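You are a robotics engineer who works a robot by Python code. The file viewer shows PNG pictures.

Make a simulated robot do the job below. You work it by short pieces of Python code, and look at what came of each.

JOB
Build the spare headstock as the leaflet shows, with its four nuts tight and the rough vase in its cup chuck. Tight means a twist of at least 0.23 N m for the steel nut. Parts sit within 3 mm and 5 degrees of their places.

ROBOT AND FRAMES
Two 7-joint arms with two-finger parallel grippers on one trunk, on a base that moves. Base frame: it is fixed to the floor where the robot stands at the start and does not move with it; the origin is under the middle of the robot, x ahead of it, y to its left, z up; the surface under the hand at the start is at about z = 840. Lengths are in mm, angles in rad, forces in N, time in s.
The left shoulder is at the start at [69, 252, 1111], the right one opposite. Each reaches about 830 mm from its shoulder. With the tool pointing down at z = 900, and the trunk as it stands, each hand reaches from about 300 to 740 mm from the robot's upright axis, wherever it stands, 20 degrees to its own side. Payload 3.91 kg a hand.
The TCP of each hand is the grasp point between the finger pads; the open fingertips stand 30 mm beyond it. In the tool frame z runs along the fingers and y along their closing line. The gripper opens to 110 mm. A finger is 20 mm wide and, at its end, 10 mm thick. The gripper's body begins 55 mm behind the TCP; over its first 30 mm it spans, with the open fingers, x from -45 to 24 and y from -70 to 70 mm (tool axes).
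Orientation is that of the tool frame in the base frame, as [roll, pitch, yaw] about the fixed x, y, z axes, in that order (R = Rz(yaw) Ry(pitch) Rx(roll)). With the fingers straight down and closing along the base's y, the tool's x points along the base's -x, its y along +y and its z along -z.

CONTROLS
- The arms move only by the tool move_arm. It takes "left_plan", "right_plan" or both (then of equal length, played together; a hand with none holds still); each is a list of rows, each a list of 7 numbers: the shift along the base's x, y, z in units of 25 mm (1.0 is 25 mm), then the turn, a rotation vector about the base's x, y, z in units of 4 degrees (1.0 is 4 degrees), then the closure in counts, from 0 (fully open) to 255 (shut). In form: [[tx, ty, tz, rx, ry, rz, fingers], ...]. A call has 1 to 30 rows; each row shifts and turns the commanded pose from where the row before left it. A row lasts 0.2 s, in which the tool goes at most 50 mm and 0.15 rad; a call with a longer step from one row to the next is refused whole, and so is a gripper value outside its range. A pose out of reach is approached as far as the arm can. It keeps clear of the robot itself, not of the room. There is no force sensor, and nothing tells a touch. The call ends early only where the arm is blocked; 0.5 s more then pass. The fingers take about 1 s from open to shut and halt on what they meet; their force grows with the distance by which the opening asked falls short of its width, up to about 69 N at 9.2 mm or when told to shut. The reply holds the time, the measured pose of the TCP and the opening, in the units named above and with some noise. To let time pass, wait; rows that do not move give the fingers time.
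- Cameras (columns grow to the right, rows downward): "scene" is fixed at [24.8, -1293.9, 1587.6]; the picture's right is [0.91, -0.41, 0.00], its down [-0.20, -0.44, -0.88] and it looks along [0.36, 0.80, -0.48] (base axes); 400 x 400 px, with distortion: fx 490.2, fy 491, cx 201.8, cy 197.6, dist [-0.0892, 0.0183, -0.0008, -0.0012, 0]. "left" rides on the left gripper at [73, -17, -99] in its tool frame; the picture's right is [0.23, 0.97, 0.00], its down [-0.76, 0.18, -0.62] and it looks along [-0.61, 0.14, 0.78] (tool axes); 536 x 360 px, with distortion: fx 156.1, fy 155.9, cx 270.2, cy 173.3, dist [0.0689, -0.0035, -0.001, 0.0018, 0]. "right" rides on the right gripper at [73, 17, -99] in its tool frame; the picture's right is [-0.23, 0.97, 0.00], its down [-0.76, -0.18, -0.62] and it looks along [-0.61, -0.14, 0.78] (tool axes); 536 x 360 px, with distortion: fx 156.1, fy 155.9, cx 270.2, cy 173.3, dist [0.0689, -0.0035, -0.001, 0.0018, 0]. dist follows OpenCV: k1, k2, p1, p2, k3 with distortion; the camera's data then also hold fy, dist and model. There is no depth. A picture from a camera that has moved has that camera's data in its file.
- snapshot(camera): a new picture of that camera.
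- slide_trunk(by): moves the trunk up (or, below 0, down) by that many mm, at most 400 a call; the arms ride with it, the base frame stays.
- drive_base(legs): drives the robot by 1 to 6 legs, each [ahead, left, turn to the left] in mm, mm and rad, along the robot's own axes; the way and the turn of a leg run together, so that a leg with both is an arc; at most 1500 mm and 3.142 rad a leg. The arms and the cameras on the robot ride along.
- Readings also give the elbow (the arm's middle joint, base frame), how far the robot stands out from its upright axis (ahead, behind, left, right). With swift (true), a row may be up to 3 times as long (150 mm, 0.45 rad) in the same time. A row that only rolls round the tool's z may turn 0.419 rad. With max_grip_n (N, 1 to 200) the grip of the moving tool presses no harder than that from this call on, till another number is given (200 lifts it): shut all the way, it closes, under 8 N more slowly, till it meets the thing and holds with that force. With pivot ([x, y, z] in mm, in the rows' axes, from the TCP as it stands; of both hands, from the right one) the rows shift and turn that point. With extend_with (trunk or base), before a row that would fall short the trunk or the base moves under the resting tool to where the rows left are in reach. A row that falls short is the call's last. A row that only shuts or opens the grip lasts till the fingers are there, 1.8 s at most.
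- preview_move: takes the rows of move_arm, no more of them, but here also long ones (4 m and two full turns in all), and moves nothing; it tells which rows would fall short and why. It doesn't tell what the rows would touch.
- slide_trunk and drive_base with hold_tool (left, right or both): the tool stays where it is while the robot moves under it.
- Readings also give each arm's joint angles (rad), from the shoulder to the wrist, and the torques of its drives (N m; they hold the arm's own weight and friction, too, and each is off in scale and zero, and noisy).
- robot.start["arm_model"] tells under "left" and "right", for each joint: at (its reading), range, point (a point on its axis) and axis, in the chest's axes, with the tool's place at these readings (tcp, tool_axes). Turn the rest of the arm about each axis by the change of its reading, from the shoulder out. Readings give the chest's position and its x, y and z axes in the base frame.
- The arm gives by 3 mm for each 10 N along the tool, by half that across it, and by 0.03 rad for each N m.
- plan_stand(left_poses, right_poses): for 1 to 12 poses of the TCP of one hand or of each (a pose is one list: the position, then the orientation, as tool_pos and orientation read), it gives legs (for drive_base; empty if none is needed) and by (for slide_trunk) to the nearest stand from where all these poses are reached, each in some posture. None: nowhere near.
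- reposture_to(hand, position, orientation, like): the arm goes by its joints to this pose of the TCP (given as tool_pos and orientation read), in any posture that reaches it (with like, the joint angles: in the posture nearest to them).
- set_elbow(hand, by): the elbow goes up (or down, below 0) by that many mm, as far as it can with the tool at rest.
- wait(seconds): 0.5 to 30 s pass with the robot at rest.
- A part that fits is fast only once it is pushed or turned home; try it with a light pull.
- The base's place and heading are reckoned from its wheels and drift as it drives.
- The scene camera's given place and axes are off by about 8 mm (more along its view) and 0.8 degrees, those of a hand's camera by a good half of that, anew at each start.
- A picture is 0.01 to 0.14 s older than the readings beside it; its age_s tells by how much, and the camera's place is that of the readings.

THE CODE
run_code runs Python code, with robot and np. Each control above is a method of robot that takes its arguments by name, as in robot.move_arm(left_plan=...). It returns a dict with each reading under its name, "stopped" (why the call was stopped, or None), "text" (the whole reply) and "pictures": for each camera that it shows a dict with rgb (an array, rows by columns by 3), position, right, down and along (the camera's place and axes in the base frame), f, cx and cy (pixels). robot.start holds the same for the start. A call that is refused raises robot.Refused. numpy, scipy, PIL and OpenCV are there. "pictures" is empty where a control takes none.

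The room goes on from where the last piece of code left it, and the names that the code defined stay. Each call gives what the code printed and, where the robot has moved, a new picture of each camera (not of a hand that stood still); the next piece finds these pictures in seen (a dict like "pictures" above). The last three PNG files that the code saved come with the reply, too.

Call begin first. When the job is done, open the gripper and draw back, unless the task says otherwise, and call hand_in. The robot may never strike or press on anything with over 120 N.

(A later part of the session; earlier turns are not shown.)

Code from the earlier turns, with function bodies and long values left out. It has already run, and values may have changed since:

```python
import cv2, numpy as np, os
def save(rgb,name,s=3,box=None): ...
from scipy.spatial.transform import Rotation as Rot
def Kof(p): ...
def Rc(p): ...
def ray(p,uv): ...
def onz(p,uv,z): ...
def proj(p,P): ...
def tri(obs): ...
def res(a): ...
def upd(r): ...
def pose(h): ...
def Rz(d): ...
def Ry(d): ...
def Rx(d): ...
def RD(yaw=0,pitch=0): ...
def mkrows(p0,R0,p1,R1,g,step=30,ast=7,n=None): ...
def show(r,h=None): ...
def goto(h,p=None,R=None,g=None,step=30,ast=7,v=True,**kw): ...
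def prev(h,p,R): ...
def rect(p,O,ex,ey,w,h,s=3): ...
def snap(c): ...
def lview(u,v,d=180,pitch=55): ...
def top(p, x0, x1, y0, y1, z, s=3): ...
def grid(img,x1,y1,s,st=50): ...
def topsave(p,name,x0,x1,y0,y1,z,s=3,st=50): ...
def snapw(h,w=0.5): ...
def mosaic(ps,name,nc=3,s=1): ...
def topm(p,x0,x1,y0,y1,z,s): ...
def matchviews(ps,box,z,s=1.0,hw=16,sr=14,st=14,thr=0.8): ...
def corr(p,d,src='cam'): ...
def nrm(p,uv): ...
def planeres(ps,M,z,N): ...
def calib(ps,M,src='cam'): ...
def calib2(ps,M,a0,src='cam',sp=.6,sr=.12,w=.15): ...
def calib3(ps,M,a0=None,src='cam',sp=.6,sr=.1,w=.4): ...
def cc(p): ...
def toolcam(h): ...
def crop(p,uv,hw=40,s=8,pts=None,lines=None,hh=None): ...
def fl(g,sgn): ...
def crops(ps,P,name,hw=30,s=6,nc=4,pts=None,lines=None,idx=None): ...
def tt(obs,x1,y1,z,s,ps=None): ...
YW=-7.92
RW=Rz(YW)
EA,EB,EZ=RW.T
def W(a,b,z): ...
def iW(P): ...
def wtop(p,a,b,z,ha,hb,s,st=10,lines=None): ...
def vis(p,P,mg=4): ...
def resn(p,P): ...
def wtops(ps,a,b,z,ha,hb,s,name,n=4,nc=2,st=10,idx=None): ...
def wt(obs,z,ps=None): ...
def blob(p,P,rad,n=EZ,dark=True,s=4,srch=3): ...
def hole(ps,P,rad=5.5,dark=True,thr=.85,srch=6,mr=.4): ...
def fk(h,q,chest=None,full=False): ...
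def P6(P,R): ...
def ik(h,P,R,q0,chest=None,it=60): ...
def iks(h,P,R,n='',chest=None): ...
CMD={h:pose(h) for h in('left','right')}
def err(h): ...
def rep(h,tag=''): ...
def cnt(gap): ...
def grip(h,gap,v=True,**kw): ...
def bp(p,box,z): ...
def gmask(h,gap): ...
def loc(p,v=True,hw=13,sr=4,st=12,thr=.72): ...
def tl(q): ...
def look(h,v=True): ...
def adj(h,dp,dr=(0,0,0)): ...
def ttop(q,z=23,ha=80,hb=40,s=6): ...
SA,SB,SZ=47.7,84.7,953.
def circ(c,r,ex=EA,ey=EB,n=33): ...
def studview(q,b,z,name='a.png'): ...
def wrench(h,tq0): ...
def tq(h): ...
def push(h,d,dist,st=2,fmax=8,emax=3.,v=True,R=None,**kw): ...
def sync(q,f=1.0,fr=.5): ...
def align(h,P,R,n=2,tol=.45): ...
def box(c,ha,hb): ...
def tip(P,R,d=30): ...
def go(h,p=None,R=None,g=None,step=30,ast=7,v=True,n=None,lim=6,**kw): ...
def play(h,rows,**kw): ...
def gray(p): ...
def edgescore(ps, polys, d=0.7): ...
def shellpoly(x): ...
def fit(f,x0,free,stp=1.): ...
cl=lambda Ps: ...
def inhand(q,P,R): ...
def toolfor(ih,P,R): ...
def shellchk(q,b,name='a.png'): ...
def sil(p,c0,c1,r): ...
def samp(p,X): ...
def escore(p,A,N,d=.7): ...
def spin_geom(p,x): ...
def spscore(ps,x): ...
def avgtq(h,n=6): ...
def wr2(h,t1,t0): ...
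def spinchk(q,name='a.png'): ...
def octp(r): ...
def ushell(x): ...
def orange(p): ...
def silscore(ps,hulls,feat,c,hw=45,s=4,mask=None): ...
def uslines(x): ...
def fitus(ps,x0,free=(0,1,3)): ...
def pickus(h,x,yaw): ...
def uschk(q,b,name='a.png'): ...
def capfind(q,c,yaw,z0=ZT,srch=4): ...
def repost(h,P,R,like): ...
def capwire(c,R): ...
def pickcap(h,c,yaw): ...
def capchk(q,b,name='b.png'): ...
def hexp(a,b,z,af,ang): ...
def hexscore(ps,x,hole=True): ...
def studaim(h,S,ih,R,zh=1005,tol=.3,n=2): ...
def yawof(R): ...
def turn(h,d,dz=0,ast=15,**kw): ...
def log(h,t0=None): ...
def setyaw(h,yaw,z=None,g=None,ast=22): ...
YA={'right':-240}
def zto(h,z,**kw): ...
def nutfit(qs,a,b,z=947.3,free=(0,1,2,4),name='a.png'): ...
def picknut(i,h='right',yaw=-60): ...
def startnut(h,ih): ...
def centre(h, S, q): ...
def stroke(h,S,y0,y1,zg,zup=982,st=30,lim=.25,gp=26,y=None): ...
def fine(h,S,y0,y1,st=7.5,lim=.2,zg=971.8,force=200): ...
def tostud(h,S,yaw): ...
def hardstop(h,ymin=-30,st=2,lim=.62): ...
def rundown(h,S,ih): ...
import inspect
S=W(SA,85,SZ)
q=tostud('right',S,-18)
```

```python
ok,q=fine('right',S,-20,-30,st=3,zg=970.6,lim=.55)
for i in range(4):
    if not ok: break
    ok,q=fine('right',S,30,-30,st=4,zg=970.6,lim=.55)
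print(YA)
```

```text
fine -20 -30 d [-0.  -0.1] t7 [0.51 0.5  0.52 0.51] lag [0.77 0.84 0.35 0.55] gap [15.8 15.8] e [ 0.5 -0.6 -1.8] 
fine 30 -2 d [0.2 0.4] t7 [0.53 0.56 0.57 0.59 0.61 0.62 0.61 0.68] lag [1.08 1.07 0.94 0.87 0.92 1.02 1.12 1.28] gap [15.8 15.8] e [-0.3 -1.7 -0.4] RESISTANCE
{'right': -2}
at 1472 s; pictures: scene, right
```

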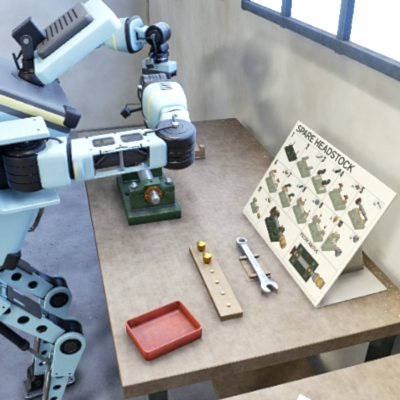

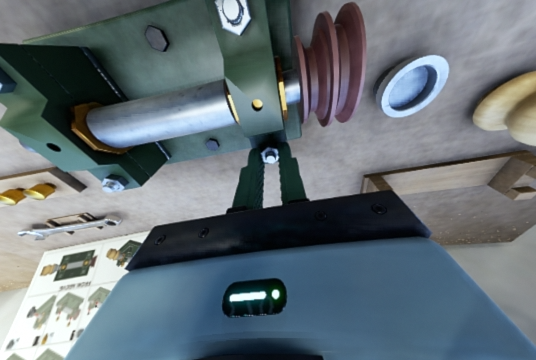

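```python
print(hardstop('right',-30,2,.66))
turn('right',1.5)
S=W(-SA,85,SZ);q=tostud('right',S,-3);x=nutfit([q],-SA,85)
```

```text
yaw -2 zc 970.5 err [-0.3 -1.7 -0.4] [0.09 0.11 0.99] F [0. 0. 0.] t7 0.62 gap 15.8 q7 -1.484
yaw -4 zc 970.5 err [-0.3 -1.6 -0.4] [0.1 0.1 1.1] F [0. 0. 0.] t7 0.6 gap 15.8 q7 -1.45
yaw -6 zc 970.4 err [-0.3 -1.7 -0.3] [0.03 0.11 1.03] F [0. 0. 0.] t7 0.68 gap 15.8 q7 -1.414
yaw -8 zc 970.4 err [-0.3 -1.7 -0.3] [0.05 0.22 1.14] F [0. 0. 0.] t7 0.66 gap 15.8 q7 -1.381
yaw -10 zc 970.4 err [-0.3 -1.7 -0.3] [0.04 0.11 0.74] F [0. 0. 0.] t7 0.69 gap 15.8 q7 -1.339
yaw -12 zc 970.4 err [-0.4 -1.7 -0.3] [0.06 0.16 0.96] F [0. 0. 0.] t7 0.69 gap 15.8 q7 -1.307
yaw -14 zc 970.4 err [-0.2 -1.8 -0.3] [0.18 0.13 1.24] F [0. 0. 0.] t7 0.66 gap 15.8 q7 -1.276
yaw -16 zc 970.4 err [-0.3 -1.8 -0.4] [0.05 0.1  0.89] F [0. 0. 0.] t7 0.7 gap 15.8 q7 -1.236
yaw -18 zc 970.4 err [-0.3 -1.8 -0.4] [0.07 0.15 1.06] F [0. 0. 0.] t7 0.7 gap 15.8 q7 -1.204
yaw -20 zc 970.4 err [-0.3 -1.8 -0.4] [0.12 0.07 1.05] F [0. 0. 0.] t7 0.74 gap 15.8 q7 -1.169
yaw -22 zc 970.4 err [-0.2 -1.9 -0.4] [0.07 0.28 0.99] F [0. 0. 0.] t7 0.72 gap 15.8 q7 -1.134
yaw -24 zc 970.4 err [-0.3 -1.9 -0.4] [0.15 0.12 0.99] F [0. 0. 0.] t7 0.65 gap 15.8 q7 -1.1
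yaw -26 zc 970.4 err [-0.3 -1.9 -0.4] [0.04 0.17 0.92] F [0. 0. 0.] t7 0.68 gap 15.8 q7 -1.063
yaw -28 zc 970.4 err [-0.3 -1.9 -0.4] [-0.06  0.09  1.03] F [0. 0. 0.] t7 0.76 gap 15.8 q7 -1.03
False
loc n 94 corr [ 0.06 -0.85  0.65 -0.03 -0.03  0.02] tool [-47.1   84.55 983.8 ] vis-cmd [ 0.07 -0.42  0.02] [-0.02  0.16 -0.02] vis-read [0.66 1.77 0.8 ]
nutfit [-50.02  85.   950.58  16.5   -0.31   5.3 ] 283.6365960244179
at 1492 s; pictures: scene, right, a.png
```

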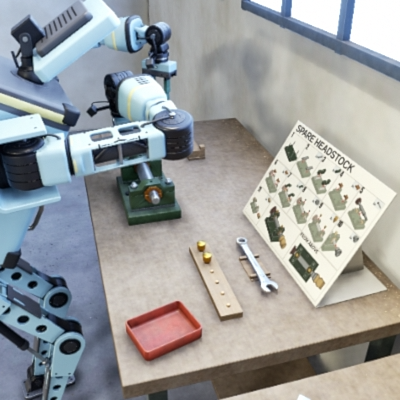

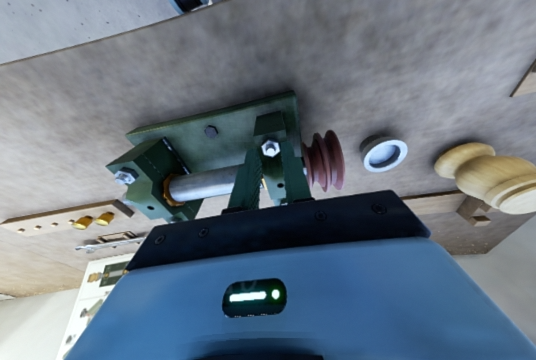

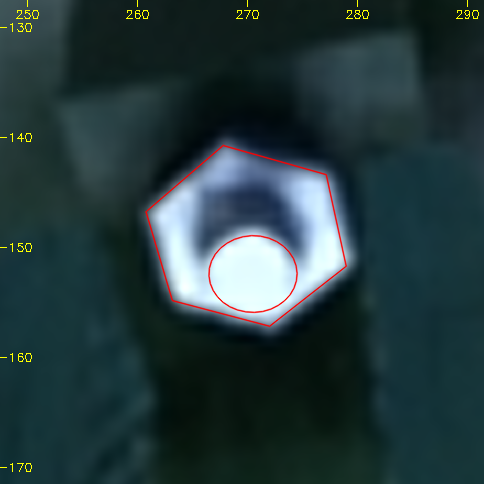

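```python
ok,q=fine('right',S,-3,-30,st=1.5,zg=970.6,lim=.6)
print(YA)
```

```text
fine -3 -4.5 d [-0.5  0.3] t7 [0.74] lag [1.21] gap [15.8 15.8] e [ 0.4 -1.4 -0.1] RESISTANCE
{'right': -4.5}
at 1497 s; pictures: scene, right
```

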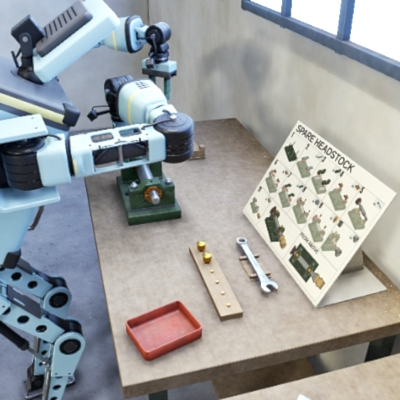

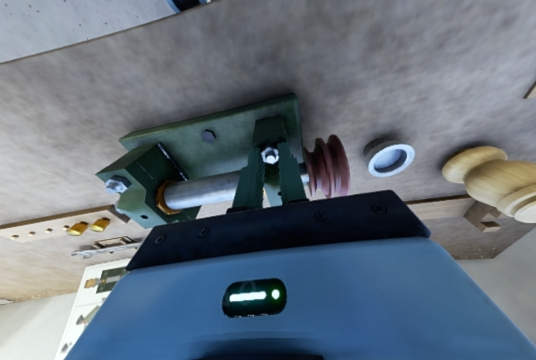

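```python
turn('right',1.3);grip('right',21.5,v=False);zto('right',1020)
go('right',W(40,-150,1020),RD(YW),lim=9,g=cnt(45))
OV=[look('right')]
sync(OV[0],1,.7)
go('right',W(80,-327,950),RD(YW),lim=9);OV.append(look('right'))
go('right',W(80,-301,925),RD(YW),lim=9);OV.append(look('right'))
mosaic([crop(q,proj(q,W(80.2,-327,870))[0],50,6) for q in OV[1:]],'a.png',2)
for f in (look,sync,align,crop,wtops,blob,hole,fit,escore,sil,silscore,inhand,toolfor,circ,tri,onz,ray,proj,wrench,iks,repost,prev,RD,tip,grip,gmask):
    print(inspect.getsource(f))
```

```text
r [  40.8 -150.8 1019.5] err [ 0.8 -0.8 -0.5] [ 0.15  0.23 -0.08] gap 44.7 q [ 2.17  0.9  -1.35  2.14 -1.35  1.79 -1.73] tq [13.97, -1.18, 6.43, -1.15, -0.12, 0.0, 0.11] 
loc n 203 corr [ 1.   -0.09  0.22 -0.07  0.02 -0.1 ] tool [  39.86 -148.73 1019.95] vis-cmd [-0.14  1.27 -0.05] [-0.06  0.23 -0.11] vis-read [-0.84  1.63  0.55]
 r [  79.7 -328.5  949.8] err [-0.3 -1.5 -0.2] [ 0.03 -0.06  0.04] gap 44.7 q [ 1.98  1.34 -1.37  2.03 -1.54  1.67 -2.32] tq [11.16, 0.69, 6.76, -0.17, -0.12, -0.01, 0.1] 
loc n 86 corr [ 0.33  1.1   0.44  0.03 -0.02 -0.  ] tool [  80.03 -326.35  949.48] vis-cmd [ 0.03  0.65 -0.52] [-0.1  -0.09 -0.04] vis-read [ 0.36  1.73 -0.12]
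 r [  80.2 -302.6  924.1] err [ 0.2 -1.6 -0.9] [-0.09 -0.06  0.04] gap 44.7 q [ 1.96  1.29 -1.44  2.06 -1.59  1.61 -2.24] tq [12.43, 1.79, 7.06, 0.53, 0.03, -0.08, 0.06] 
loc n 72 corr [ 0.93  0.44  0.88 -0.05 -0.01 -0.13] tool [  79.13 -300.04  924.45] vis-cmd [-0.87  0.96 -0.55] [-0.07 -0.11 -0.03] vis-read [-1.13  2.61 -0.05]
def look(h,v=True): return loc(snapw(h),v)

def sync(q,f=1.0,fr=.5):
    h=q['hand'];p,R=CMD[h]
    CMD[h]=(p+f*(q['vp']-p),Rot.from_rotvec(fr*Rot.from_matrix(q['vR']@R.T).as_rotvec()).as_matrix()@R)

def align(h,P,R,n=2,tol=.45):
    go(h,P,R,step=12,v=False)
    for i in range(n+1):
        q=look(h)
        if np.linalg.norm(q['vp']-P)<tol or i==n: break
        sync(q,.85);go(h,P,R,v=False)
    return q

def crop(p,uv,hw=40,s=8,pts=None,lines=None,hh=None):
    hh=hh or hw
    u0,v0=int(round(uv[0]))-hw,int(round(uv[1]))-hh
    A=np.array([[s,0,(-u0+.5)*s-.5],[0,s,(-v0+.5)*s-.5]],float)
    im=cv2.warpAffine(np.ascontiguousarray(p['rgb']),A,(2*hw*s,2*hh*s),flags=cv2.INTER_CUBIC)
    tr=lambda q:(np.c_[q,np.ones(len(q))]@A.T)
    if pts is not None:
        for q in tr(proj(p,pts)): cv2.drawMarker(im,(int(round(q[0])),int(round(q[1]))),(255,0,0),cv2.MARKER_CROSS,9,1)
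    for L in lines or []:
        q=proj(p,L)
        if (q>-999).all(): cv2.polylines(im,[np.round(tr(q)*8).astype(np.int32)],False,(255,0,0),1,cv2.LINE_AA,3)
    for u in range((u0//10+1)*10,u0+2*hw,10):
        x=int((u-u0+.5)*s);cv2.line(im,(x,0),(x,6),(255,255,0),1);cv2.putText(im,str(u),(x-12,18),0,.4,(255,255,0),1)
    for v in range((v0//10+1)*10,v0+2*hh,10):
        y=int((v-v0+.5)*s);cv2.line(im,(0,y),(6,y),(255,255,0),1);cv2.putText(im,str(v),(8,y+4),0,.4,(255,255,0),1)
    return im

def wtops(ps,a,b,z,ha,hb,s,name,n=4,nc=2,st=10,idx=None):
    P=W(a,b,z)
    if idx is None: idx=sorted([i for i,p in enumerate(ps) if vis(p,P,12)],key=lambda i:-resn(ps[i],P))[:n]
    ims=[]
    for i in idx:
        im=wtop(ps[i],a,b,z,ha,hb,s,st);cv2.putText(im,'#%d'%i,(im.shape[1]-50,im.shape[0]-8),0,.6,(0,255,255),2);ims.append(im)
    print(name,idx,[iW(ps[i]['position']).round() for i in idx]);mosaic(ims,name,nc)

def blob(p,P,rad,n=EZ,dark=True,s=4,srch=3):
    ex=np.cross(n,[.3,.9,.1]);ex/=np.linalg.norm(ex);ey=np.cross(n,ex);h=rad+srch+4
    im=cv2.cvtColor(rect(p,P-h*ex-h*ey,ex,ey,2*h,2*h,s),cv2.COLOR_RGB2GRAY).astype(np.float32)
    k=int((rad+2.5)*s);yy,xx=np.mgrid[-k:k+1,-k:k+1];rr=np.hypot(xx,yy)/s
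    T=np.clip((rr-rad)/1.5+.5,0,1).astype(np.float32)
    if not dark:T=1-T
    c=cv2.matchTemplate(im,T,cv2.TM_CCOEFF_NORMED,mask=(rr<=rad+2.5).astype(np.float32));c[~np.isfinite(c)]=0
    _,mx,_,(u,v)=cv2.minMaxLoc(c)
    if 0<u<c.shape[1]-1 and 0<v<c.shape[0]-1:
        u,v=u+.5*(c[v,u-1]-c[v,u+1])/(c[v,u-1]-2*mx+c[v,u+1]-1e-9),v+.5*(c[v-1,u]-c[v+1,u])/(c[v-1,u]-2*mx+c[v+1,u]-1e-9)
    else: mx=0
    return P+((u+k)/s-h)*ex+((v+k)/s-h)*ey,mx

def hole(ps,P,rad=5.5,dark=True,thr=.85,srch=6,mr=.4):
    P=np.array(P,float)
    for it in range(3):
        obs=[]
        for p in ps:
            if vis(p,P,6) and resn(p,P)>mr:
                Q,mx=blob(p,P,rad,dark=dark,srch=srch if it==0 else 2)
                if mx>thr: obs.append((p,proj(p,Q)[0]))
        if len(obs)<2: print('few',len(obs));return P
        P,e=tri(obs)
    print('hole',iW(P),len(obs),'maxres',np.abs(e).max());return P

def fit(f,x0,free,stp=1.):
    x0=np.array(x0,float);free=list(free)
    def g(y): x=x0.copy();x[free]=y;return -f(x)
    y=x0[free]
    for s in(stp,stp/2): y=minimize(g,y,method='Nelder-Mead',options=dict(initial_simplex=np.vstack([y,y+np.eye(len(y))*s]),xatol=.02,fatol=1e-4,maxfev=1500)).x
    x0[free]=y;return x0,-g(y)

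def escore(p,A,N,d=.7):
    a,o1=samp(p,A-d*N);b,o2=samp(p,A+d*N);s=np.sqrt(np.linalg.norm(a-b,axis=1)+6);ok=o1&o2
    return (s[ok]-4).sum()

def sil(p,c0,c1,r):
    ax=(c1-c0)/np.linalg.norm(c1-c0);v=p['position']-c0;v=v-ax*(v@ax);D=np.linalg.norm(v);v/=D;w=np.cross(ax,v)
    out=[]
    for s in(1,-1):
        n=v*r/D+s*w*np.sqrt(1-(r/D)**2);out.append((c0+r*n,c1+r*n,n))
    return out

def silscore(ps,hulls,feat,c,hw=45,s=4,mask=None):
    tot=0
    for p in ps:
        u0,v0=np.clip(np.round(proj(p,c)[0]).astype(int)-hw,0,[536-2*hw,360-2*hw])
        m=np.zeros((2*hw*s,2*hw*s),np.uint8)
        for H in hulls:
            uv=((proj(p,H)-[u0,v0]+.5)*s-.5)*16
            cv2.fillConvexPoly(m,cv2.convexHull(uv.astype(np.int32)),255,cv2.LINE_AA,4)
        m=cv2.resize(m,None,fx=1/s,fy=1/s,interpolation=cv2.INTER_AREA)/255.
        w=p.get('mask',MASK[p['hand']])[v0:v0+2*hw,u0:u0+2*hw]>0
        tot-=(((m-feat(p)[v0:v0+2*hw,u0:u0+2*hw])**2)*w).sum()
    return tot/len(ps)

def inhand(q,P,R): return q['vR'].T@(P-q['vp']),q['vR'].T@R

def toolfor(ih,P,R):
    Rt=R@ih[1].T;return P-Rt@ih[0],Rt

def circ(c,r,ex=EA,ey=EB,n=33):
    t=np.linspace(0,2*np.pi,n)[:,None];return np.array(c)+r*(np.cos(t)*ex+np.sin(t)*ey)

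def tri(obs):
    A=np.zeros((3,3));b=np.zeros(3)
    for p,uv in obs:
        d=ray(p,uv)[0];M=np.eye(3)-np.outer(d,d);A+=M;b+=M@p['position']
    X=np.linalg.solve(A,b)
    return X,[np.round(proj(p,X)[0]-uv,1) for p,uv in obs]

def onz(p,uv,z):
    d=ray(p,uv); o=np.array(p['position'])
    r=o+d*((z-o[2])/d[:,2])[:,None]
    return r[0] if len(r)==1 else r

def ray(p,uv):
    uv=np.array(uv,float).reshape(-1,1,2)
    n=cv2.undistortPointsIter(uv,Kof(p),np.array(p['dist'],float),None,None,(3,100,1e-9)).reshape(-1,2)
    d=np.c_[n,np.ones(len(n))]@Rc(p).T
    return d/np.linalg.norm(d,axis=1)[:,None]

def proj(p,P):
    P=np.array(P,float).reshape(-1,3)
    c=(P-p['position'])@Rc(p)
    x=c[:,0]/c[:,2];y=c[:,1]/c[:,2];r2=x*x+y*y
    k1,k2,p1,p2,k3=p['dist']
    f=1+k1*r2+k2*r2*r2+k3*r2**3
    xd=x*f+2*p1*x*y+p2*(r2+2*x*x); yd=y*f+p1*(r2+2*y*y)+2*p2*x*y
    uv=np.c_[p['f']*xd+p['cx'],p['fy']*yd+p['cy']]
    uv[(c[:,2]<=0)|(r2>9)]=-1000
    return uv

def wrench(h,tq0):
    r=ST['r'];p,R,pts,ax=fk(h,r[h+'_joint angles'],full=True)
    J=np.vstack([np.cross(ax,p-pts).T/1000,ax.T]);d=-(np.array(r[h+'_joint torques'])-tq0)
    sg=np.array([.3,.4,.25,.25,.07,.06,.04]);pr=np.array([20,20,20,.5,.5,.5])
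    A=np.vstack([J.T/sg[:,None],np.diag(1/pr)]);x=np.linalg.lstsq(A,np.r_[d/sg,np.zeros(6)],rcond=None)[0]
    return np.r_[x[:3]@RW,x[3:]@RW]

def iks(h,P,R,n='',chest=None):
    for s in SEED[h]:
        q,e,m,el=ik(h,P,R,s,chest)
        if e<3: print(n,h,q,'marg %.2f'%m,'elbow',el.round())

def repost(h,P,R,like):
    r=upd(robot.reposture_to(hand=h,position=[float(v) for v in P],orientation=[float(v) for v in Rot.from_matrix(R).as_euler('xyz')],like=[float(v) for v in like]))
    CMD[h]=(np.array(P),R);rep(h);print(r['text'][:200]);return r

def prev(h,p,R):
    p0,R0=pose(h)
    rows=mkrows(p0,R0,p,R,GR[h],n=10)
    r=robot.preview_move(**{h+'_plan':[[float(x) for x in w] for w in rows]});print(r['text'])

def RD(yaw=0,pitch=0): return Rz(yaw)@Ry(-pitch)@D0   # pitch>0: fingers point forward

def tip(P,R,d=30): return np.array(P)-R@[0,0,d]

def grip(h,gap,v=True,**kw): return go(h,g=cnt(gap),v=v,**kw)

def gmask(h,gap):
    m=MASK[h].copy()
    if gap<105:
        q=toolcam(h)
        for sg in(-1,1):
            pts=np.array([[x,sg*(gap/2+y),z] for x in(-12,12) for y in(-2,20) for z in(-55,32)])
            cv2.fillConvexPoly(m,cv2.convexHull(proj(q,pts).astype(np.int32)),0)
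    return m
at 1511 s; pictures: scene, right, a.png
```

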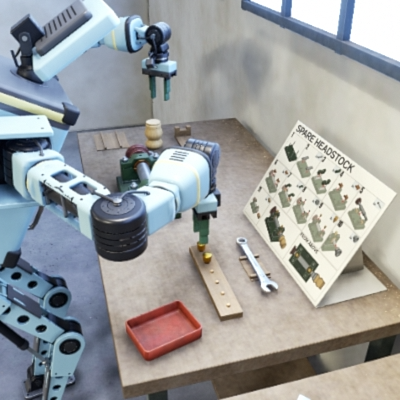

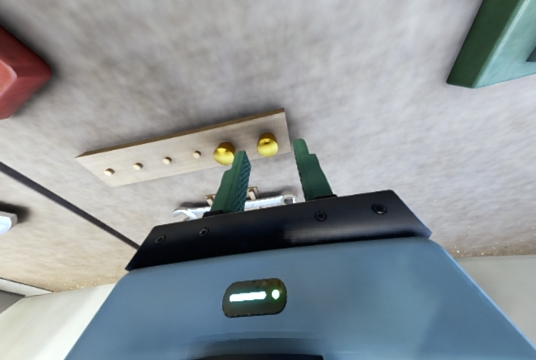

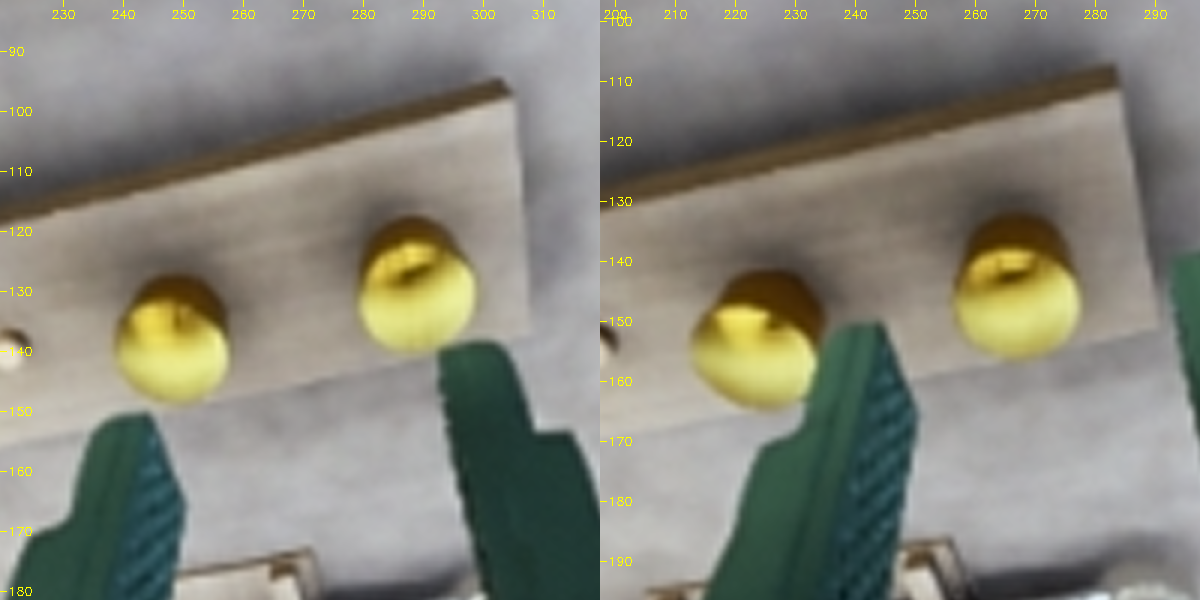

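```python
go('right',W(60,-327,960),RD(YW),g=cnt(110),lim=9,v=False)
P=W(55,-310,910);R=RD(YW+20,45)
iks('right',P,R)
P2=W(55,-340,910);R2=RD(YW+30,40);iks('right',P2,R2)
prev('right',P,R)
```

```text
right [-0.51  1.29  0.81  2.48 -2.27  0.88 -2.5 ] marg 0.03 elbow [  19. -579. 1057.]
 right [ 0.55  0.22  0.58  2.48 -2.44  1.88  2.87] marg 0.03 elbow [ 108. -341.  792.]
 right [ 2.55 -0.25  2.27  2.48  2.25  1.48  0.59] marg 0.03 elbow [ 368. -193. 1247.]
 right [ 2.55 -0.25  2.27  2.48  2.25  1.48  0.59] marg 0.03 elbow [ 368. -193. 1247.]
 right [-0.28  1.21  0.64  2.48  0.9  -0.97  0.55] marg 0.03 elbow [  15. -570. 1024.]
 right [-0.64  1.27  1.01  2.35 -1.87  0.86 -2.97] marg 0.03 elbow [   7. -578. 1067.]
 right [ 0.44  0.53  0.6   2.35 -2.11  1.78  2.91] marg 0.10 elbow [  76. -436.  833.]
 right [ 2.51 -0.18  2.13  2.35  2.    1.51  0.55] marg 0.16 elbow [ 377. -220. 1237.]
 right [ 2.51 -0.18  2.13  2.35  2.    1.51  0.55] marg 0.16 elbow [ 377. -220. 1237.]
 right [ 0.44  0.53  0.6   2.35 -2.11  1.78  2.91] marg 0.10 elbow [  76. -436.  833.]
every row is in reach
at 1512 s; pictures: scene, right
```

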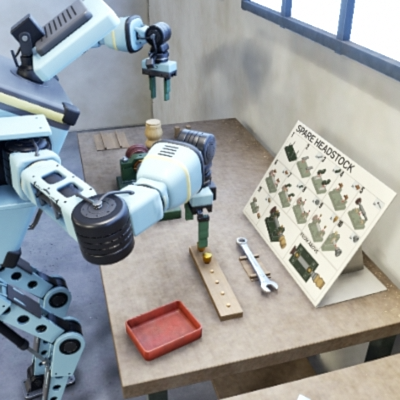

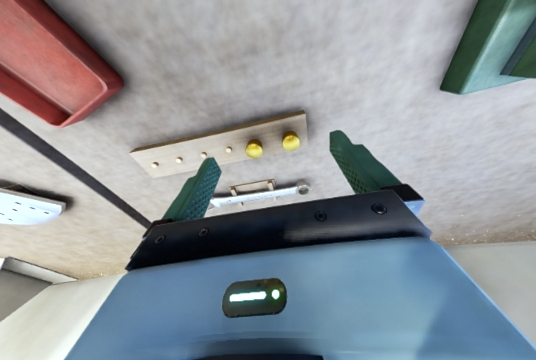

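```python
go('right',W(110,-327,930),RD(YW,25),lim=9);OV.append(look('right'))
go('right',W(90,-335,925),RD(YW-70,25),lim=9);OV.append(look('right'))
go('right',W(80,-327,960),RD(YW-30),lim=9,v=False)
def yel(p):
    if 'ye' not in p:
        im=p['rgb'].astype(np.float32);p['ye']=np.clip(((im[...,0]-im[...,2])/(im[...,0]+im[...,2]+30)-.15)/.1,0,1)
    return p['ye']
def oilh(x):
    a,b,z0,z1,r,hd=x
    H=[circ(W(a,b,z0),r),circ(W(a,b,z1),r)]+[circ(W(a,b,z1+hd*np.sin(t)),r*np.cos(t)) for t in(.4,.8,1.2,1.5)]
    return H
for q in OV:q['mask']=gmask('right',q['gap'])
OX=[]
for b in(-301,-353):
    x,s=fit(lambda x:silscore(OV[1:],[np.vstack(oilh(x))],yel,W(80,b,872),hw=19),[80.2,b,862,878,11,5],range(6),1.5);print(x,s);OX.append(x)
mosaic([crop(q,proj(q,W(80.2,-327,870))[0],45,7,hh=25,lines=sum([oilh(x)[:2] for x in OX],[])*k) for q in OV[3:] for k in(0,1)],'a.png',2)
```

```text
r [ 109.1 -328.4  929.3] err [-0.9 -1.4 -0.7] [-0.03 -0.15 -0.15] gap 109.8 q [ 1.88  1.47 -1.41  2.22 -1.96  1.29 -2.2 ] tq [9.4, 2.65, 6.96, 0.89, -0.36, -0.41, 0.13] 
loc n 55 corr [ 0.66  0.04  0.5  -0.04 -0.01 -0.02] tool [ 109.75 -326.65  930.5 ] vis-cmd [-0.25  0.35  0.5 ] [ 0.05 -0.21 -0.04] vis-read [0.85 1.8  1.1 ]
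 r [  89.8 -337.1  924. ] err [-0.2 -2.1 -1. ] [-0.1  -0.    0.18] gap 109.8 q [ 1.96  1.23 -1.46  2.15 -1.96  1.86 -0.92] tq [12.45, 0.76, 7.0, 0.12, -0.29, 0.23, 0.14] 
loc n 48 corr [-0.01  0.64  1.62 -0.04 -0.01 -0.02] tool [  89.57 -335.13  924.75] vis-cmd [-0.43 -0.13 -0.25] [-0.04 -0.04  0.33] vis-read [-0.2   1.75  0.65]
[  80.03 -304.19  864.37  881.12   10.4     2.29] -22.23654900569845
[  80.14 -354.13  863.68  880.97   10.34    1.48] -25.394726146626475
at 1518 s; pictures: scene, right, a.png
```

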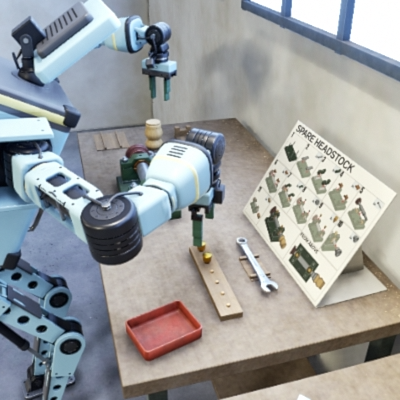

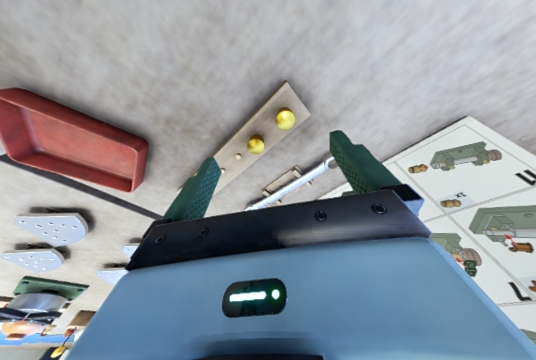

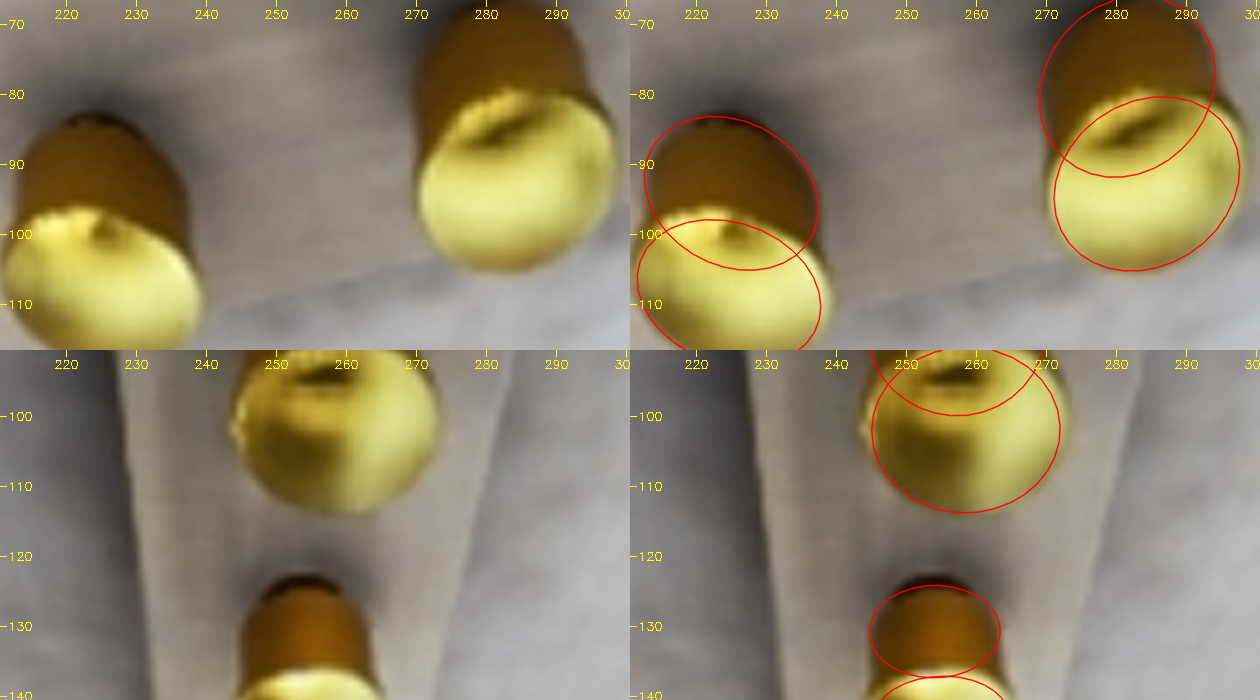

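```python
def pickoil(i,h='right',yaw=0):
    Rg=RD(YW+yaw);c=W(OX[i][0],OX[i][1],0)
    go(h,c+950*EZ,Rg,g=cnt(40),v=False,lim=9);sync(look(h),1,.7)
    q=align(h,c+920*EZ,Rg,1,.5);q['mask']=gmask(h,q['gap'])
    x,s=fit(lambda x:silscore([q],[np.vstack(oilh(x))],yel,W(80,x[1],872),hw=19),[OX[i][0],OX[i][1],864,881,10.4,2],[0,1],1);print('oiler',x,s)
    d=W(x[0],x[1],0)-q['vp'];d[2]=0
    go(h,CMD[h][0]+d+(894.5-q['vp'][2])*EZ,step=7,v=False);qa=look(h,False);qa['mask']=gmask(h,qa['gap'])
    x,s=fit(lambda x:silscore([qa],[np.vstack(oilh(x))],yel,W(80,x[1],872),hw=22),x,[0,1],.5)
    ih=inhand(qa,W(x[0],x[1],864),RW)[0];print('in hand',ih,s,iW(qa['vp']))
    go(h,g=255,max_grip_n=25);t0=tq(h)
    ok=push(h,EZ,21,3,fmax=8,emax=3.5)
    qb=look(h,False)
    mosaic([crop(qa,proj(qa,W(x[0],x[1],870))[0],30,9,lines=oilh(x)[:2]),crop(qb,proj(qa,W(x[0],x[1],870))[0],30,9)],'a.png',2)
    return ih,qa,qb
iho,qa,qb=pickoil(0)
```

```text
loc n 91 corr [ 0.78  0.92 -0.07 -0.01 -0.01  0.02] tool [  78.55 -304.06  949.45] vis-cmd [-1.48  0.13 -0.55] [ 0.06 -0.03  0.19] vis-read [0.16 1.79 1.35]
loc n 71 corr [ 0.34  0.63 -0.09 -0.04 -0.02  0.04] tool [  80.22 -304.66  920.38] vis-cmd [ 0.19 -0.47  0.38] [0.07 0.   0.14] vis-read [-0.05  1.63 -0.82]
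loc n 67 corr [ 0.84  0.42 -0.33 -0.04 -0.01 -0.05] tool [  80.26 -304.64  919.47] vis-cmd [ 0.23 -0.45 -0.53] [ 0.06 -0.01  0.19] vis-read [0.1  1.57 0.77]
oiler [  80.33 -304.5   864.    881.     10.4     2.  ] -12.93907904562138
in hand [ 0.17 -0.28 30.91] -16.2016811874593 [  80.31 -304.19  894.91]
 r [  80.6 -307.   894.1] err [ 0.5 -2.9 -0.9] [ 0.03  0.06 -0.19] gap 21.4 q [ 1.84  1.3  -1.38  2.05 -1.65  1.56 -2.25] tq [11.68, 2.65, 7.22, 0.76, -0.03, -0.05, 0.09] 
  [  80.1 -304.   898. ] err [ 0.6 -1.8 -0.6] [ 0.   0.1 -0.2] F [0. 0. 0.] M [0. 0. 0.]
  [  80.1 -304.   901. ] err [ 0.4 -1.1 -0.7] [ 0.   0.1 -0.2] F [-1.1 -0.9  0.3] M [ 0.17 -0.19  0.03]
  [  80.1 -304.   904. ] err [ 0.7 -2.  -0.9] [ 0.   0.1 -0.2] F [-1.3 -0.4  0.5] M [ 0.09 -0.24 -0.02]
  [  80.1 -304.   907. ] err [ 1.4 -3.   0.2] [ 0.  -0.1 -0.2] F [-1.3 -0.8 -0. ] M [ 0.14 -0.25 -0.03]
  [  80.1 -304.   910. ] err [ 0.3 -1.6  0.3] [ 0.   0.1 -0.2] F [-1.6 -1.5  0.2] M [ 0.27 -0.31  0.02]
  [  80.1 -304.   913. ] err [ 0.6 -1.5 -1.1] [ 0.   0.1 -0.2] F [-2.6 -0.7 -1.1] M [ 0.16 -0.53 -0.05]
  [  80.1 -304.   916. ] err [-0.1 -2.2 -1. ] [ 0.   0.1 -0.2] F [-2.4  0.1 -0.3] M [-0.01 -0.46 -0.05]
at 1530 s; pictures: scene, right, a.png
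```

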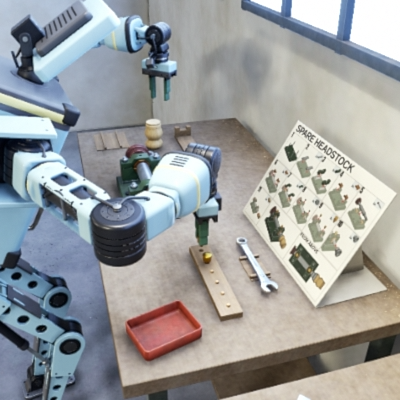

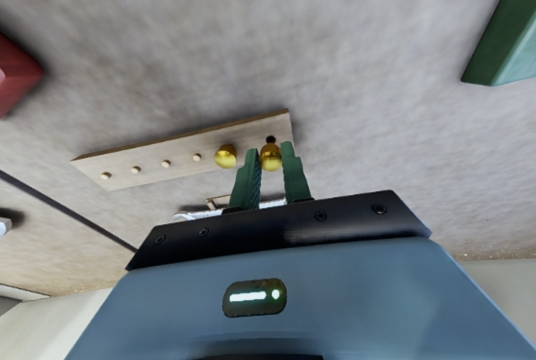

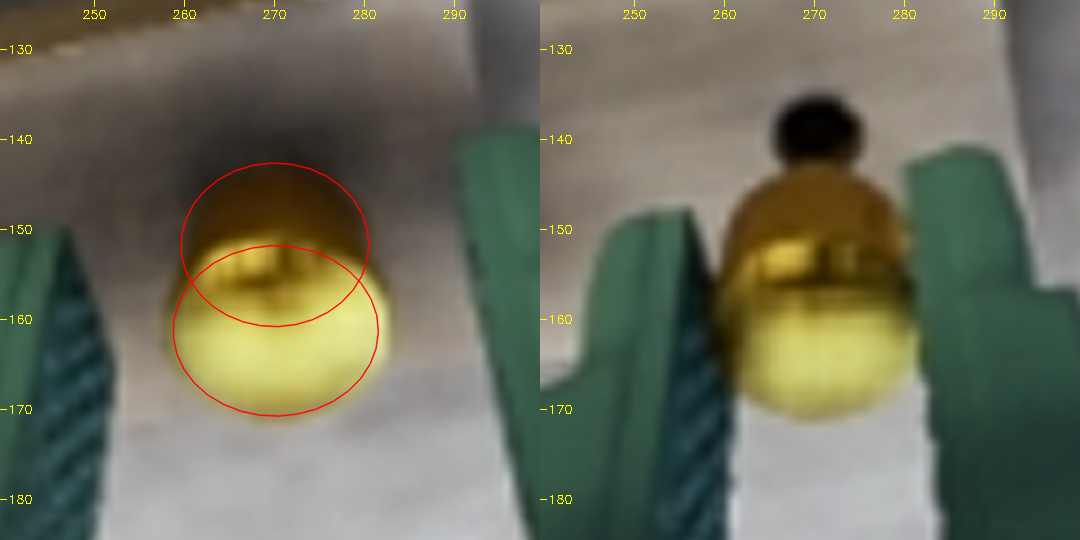

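```python
zto('right',1030);go('right',W(0.5,-85,1030),RD(YW),lim=9)
go('left',W(10,110,1045),RD(YW+10),lim=9,g=cnt(43))
ql=look('left');qr=look('right')
O=qr['vp']+qr['vR']@iho
def oilm(O,ax=EZ):
    ex=np.cross(EB,ax);ex/=np.linalg.norm(ex);ey=np.cross(ax,ex)
    return [circ(O,10,ex,ey),circ(O+17*ax,11,ex,ey),circ(O-7.5*ax,5,ex,ey),circ(O-17.5*ax,3,ex,ey)]
mosaic([crop(ql,proj(ql,O)[0],32,10),crop(ql,proj(ql,O)[0],32,10,lines=oilm(O))],'a.png',2)
```

```text
r [   1.5  -87.1 1029.3] err [ 1.  -2.1 -0.7] [-0.03  0.06 -0.31] gap 21.4 q [ 2.16  0.7  -1.31  2.19 -1.32  1.79 -1.48] tq [15.23, -0.02, 6.63, -1.26, 0.02, -0.13, 0.06] 
 l [   7.5  109.8 1045.6] err [-2.5 -0.2  0.6] [ 0.33 -0.    0.07] gap 42.9 q [ 2.51  0.38 -1.68  1.89 -1.17  1.51 -1.63] tq [16.82, 1.23, 8.2, -3.39, 0.18, 0.08, 0.14] 
loc n 44 corr [-0.17  0.   -0.78 -0.05  0.    0.07] tool [   8.71  110.71 1044.82] vis-cmd [-1.29  0.71 -0.18] [ 0.15 -0.02  0.16] vis-read [ 1.01  0.53 -0.88]
loc n 145 corr [ 1.33 -0.14  0.34 -0.05 -0.03  0.04] tool [   2.02  -84.94 1029.33] vis-cmd [ 1.52  0.06 -0.67] [ 0.11 -0.09 -0.18] vis-read [0.12 0.54 1.23]
at 1540 s; pictures: scene, right, left, a.png
```

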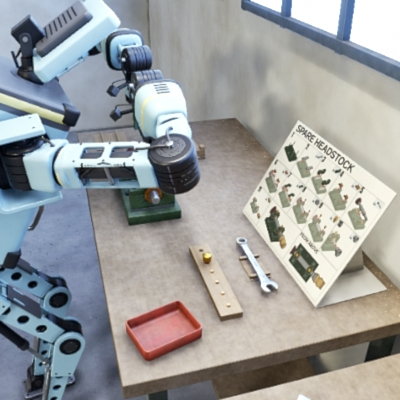

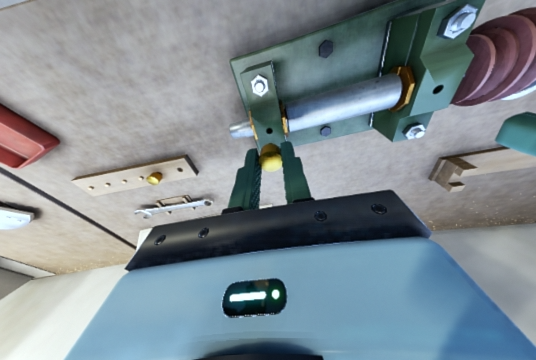

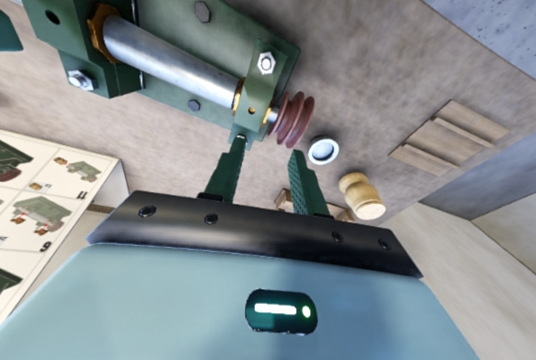

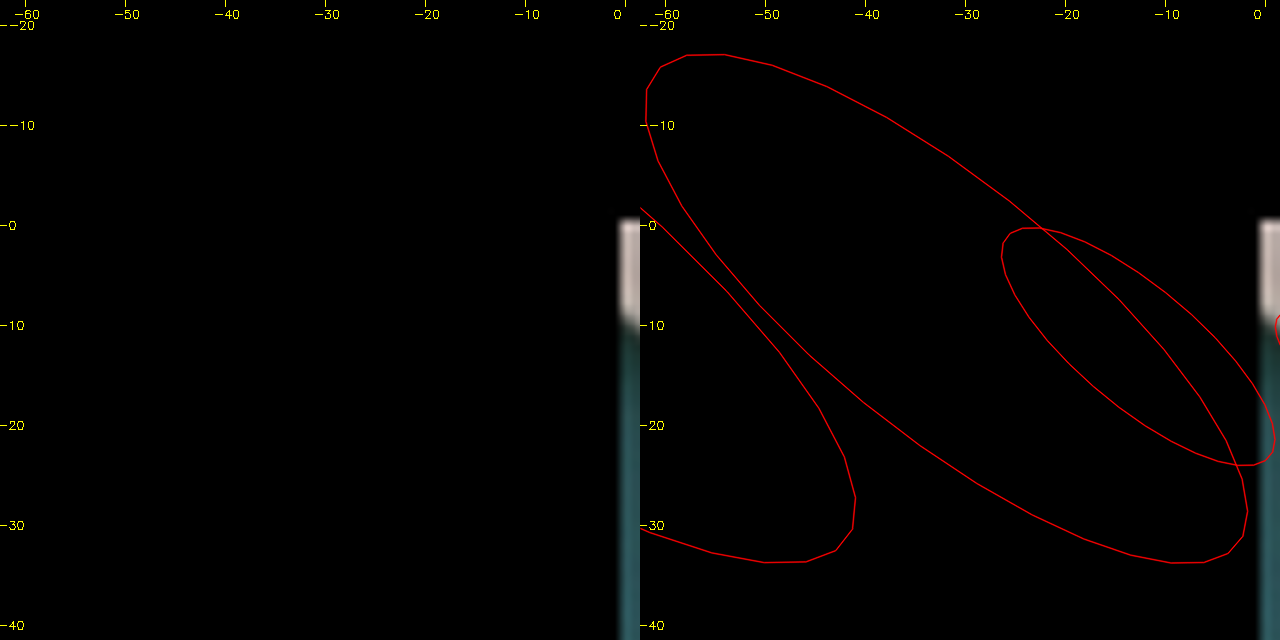

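```python
go('left',W(25,100,1040),RD(YW-25,8),lim=9,g=cnt(43))
ql=look('left')
mosaic([crop(ql,proj(ql,O)[0],32,10),crop(ql,proj(ql,O)[0],32,10,lines=oilm(O))],'a.png',2)
```

```text
l [  23.9  101.  1038.4] err [-1.1  1.  -1.6] [-0.05 -0.32  0.3 ] gap 42.9 q [ 2.46  0.4  -1.63  1.94 -1.33  1.45 -2.18] tq [17.19, 1.6, 8.13, -2.27, -0.12, -0.05, 0.13] 
loc n 86 corr [ 0.44 -0.19  0.31 -0.04 -0.06 -0.  ] tool [  23.4   100.95 1038.91] vis-cmd [-1.6   0.95 -1.09] [-0.07 -0.3   0.39] vis-read [-0.5  -0.17  0.31]
at 1542 s; pictures: scene, left, a.png
```

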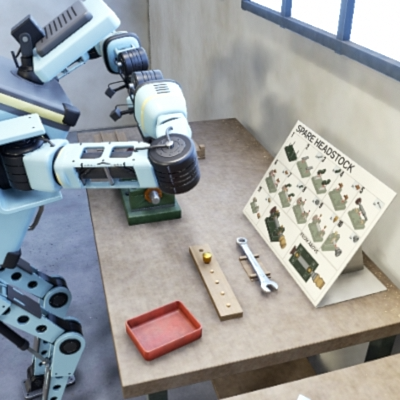

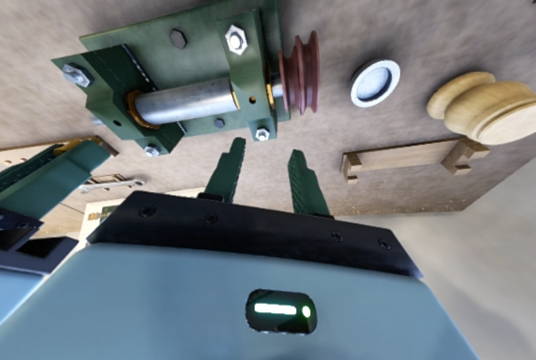

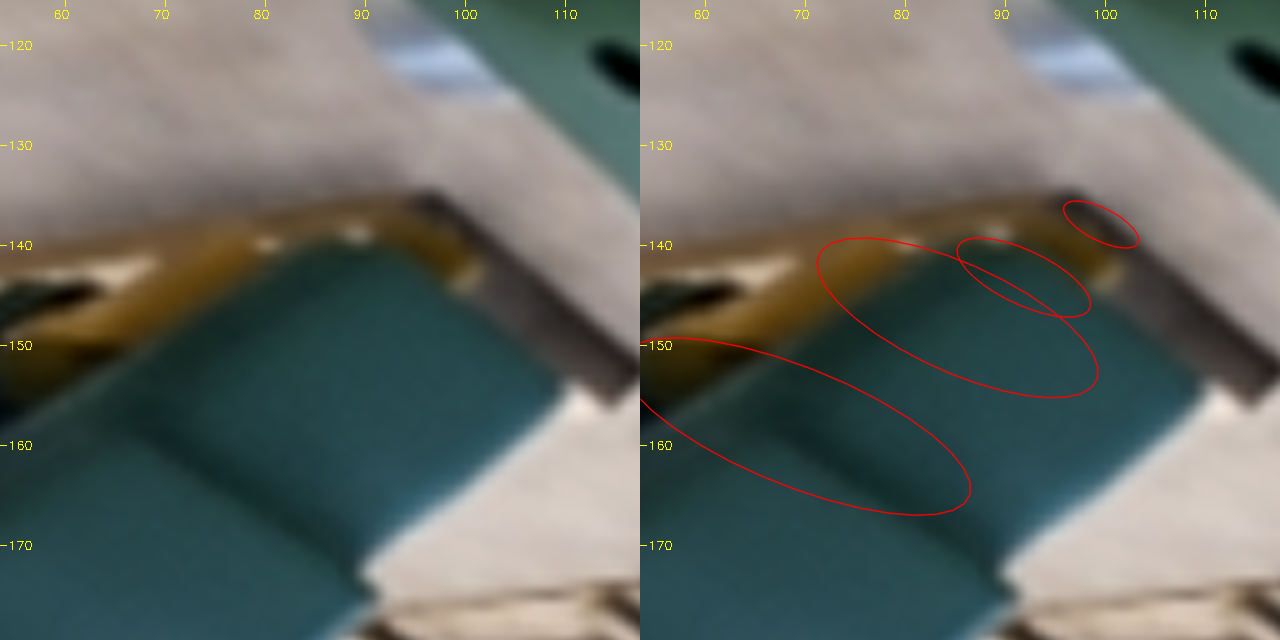

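```python
go('left',W(25,115,1025),RD(YW-25,8),lim=9,v=False)
go('right',W(0.5,-85,1020),RD(YW-45),lim=9)
ql=look('left');qr=look('right');sync(qr,1,.7)
O=qr['vp']+qr['vR']@iho
mosaic([crop(ql,proj(ql,O)[0],32,10),crop(ql,proj(ql,O)[0],32,10,lines=oilm(O))],'a.png',2)
```

```text
r [   1.4  -87.2 1020.4] err [ 0.9 -2.2  0.4] [-0.11 -0.06  0.  ] gap 21.4 q [ 2.18  0.72 -1.37  2.2  -1.34  1.74 -0.71] tq [14.43, 0.06, 6.33, -1.03, -0.11, -0.16, 0.09] 
loc n 75 corr [ 1.04 -0.34  0.19 -0.09 -0.09  0.06] tool [  23.7   116.6  1024.28] vis-cmd [-1.3   1.6  -0.72] [-0.14 -0.27  0.4 ] vis-read [ 0.33  0.1  -0.02]
loc n 170 corr [ 0.23 -0.4  -0.38 -0.03 -0.06 -0.05] tool [   1.51  -85.75 1019.38] vis-cmd [ 1.01 -0.75 -0.62] [-0.07  0.04 -0.01] vis-read [-0.02  1.5  -0.82]
at 1545 s; pictures: scene, right, left, a.png
```

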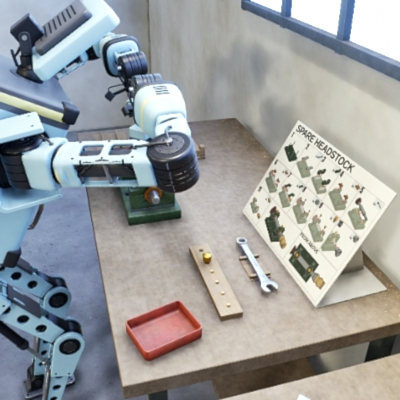

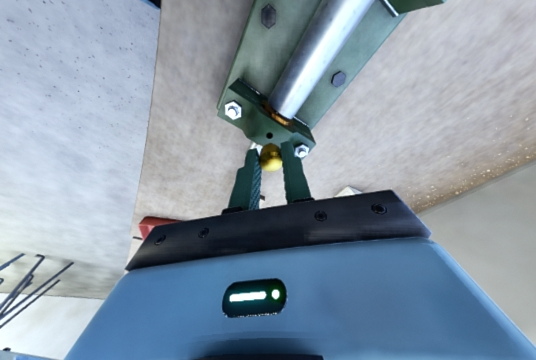

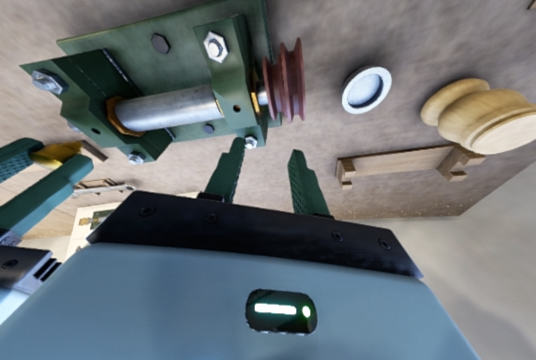

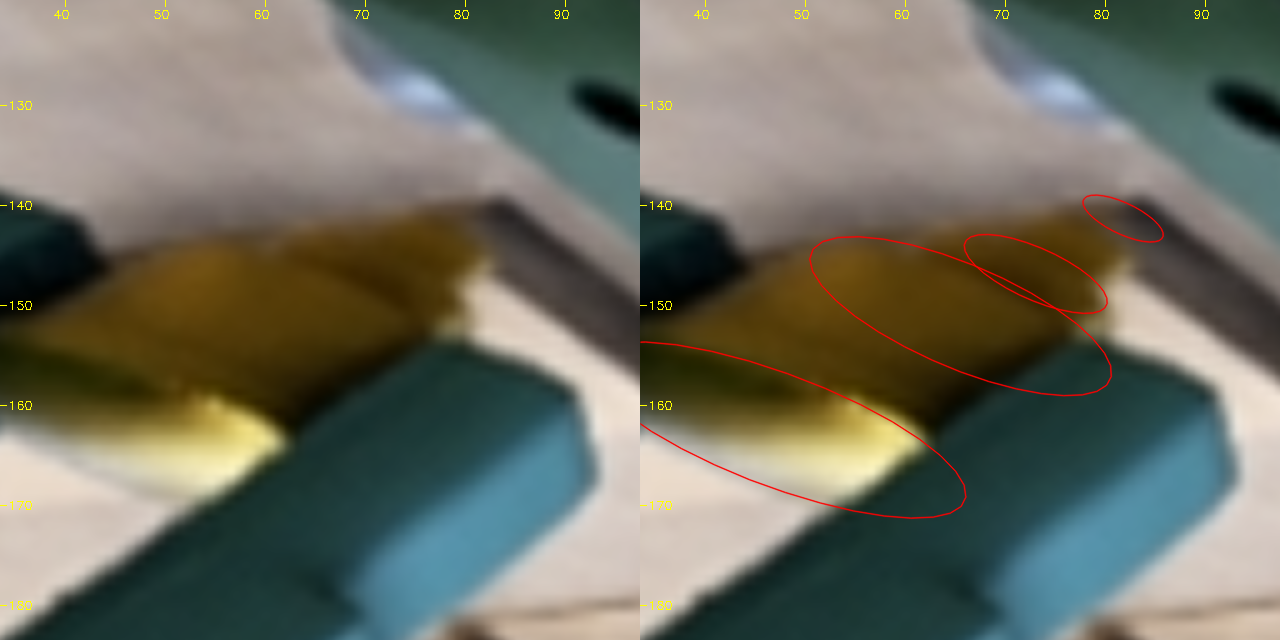

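```python
def holeaim(h,H,ih,R,zh=1006,tol=.25,n=3):
    P=H-R@ih;P[2]=zh
    go(h,P,R,step=12,v=False)
    for i in range(n+1):
        q=look(h,False)
        Q,mx=blob(q,H,3.5,dark=True,srch=3)
        N=q['vp']+q['vR']@(ih+[0,0,12]);d=Q-N;d[2]=0
        print('hole',iW(Q),'%.2f'%mx,'stem',iW(N),'d',d@RW,'tilt',Rot.from_matrix(q['vR']@R.T).as_rotvec()*57.3@RW)
        if mx<.6: d=H-N;d[2]=0
        adj(h,(0,0,(q['vp'][2]-CMD[h][0][2])*.6))
        if np.linalg.norm(d)<tol:break
        go(h,CMD[h][0]+d*.85,v=False)
    save(crop(q,(270,150),30,12,lines=[circ(Q,3.5)]+oilm(q['vp']+q['vR']@ih)[:2]),'b.png',1)
    return q
iho[1]=-.1
HR=W(0.5,-85,950.3)
q=holeaim('right',HR,iho,RD(YW-45),1010)
```

```text
hole [ -0.16 -86.27 950.3 ] 0.90 stem [  0.89 -85.59 967.67] d [-1.06 -0.68  0.  ] tilt [-0.07  0.03  0.01]
hole [ -0.16 -86.38 950.3 ] 0.89 stem [ -0.14 -85.45 967.5 ] d [-0.02 -0.93  0.  ] tilt [-0.02  0.02  0.02]
hole [ -0.14 -86.31 950.3 ] 0.89 stem [ -0.45 -86.3  967.39] d [ 0.31 -0.01  0.  ] tilt [-0.06  0.02  0.02]
hole [ -0.2  -86.35 950.3 ] 0.88 stem [ -0.43 -86.39 967.38] d [0.23 0.03 0.  ] tilt [-0.04  0.01  0.02]
at 1549 s; pictures: scene, right, b.png
```

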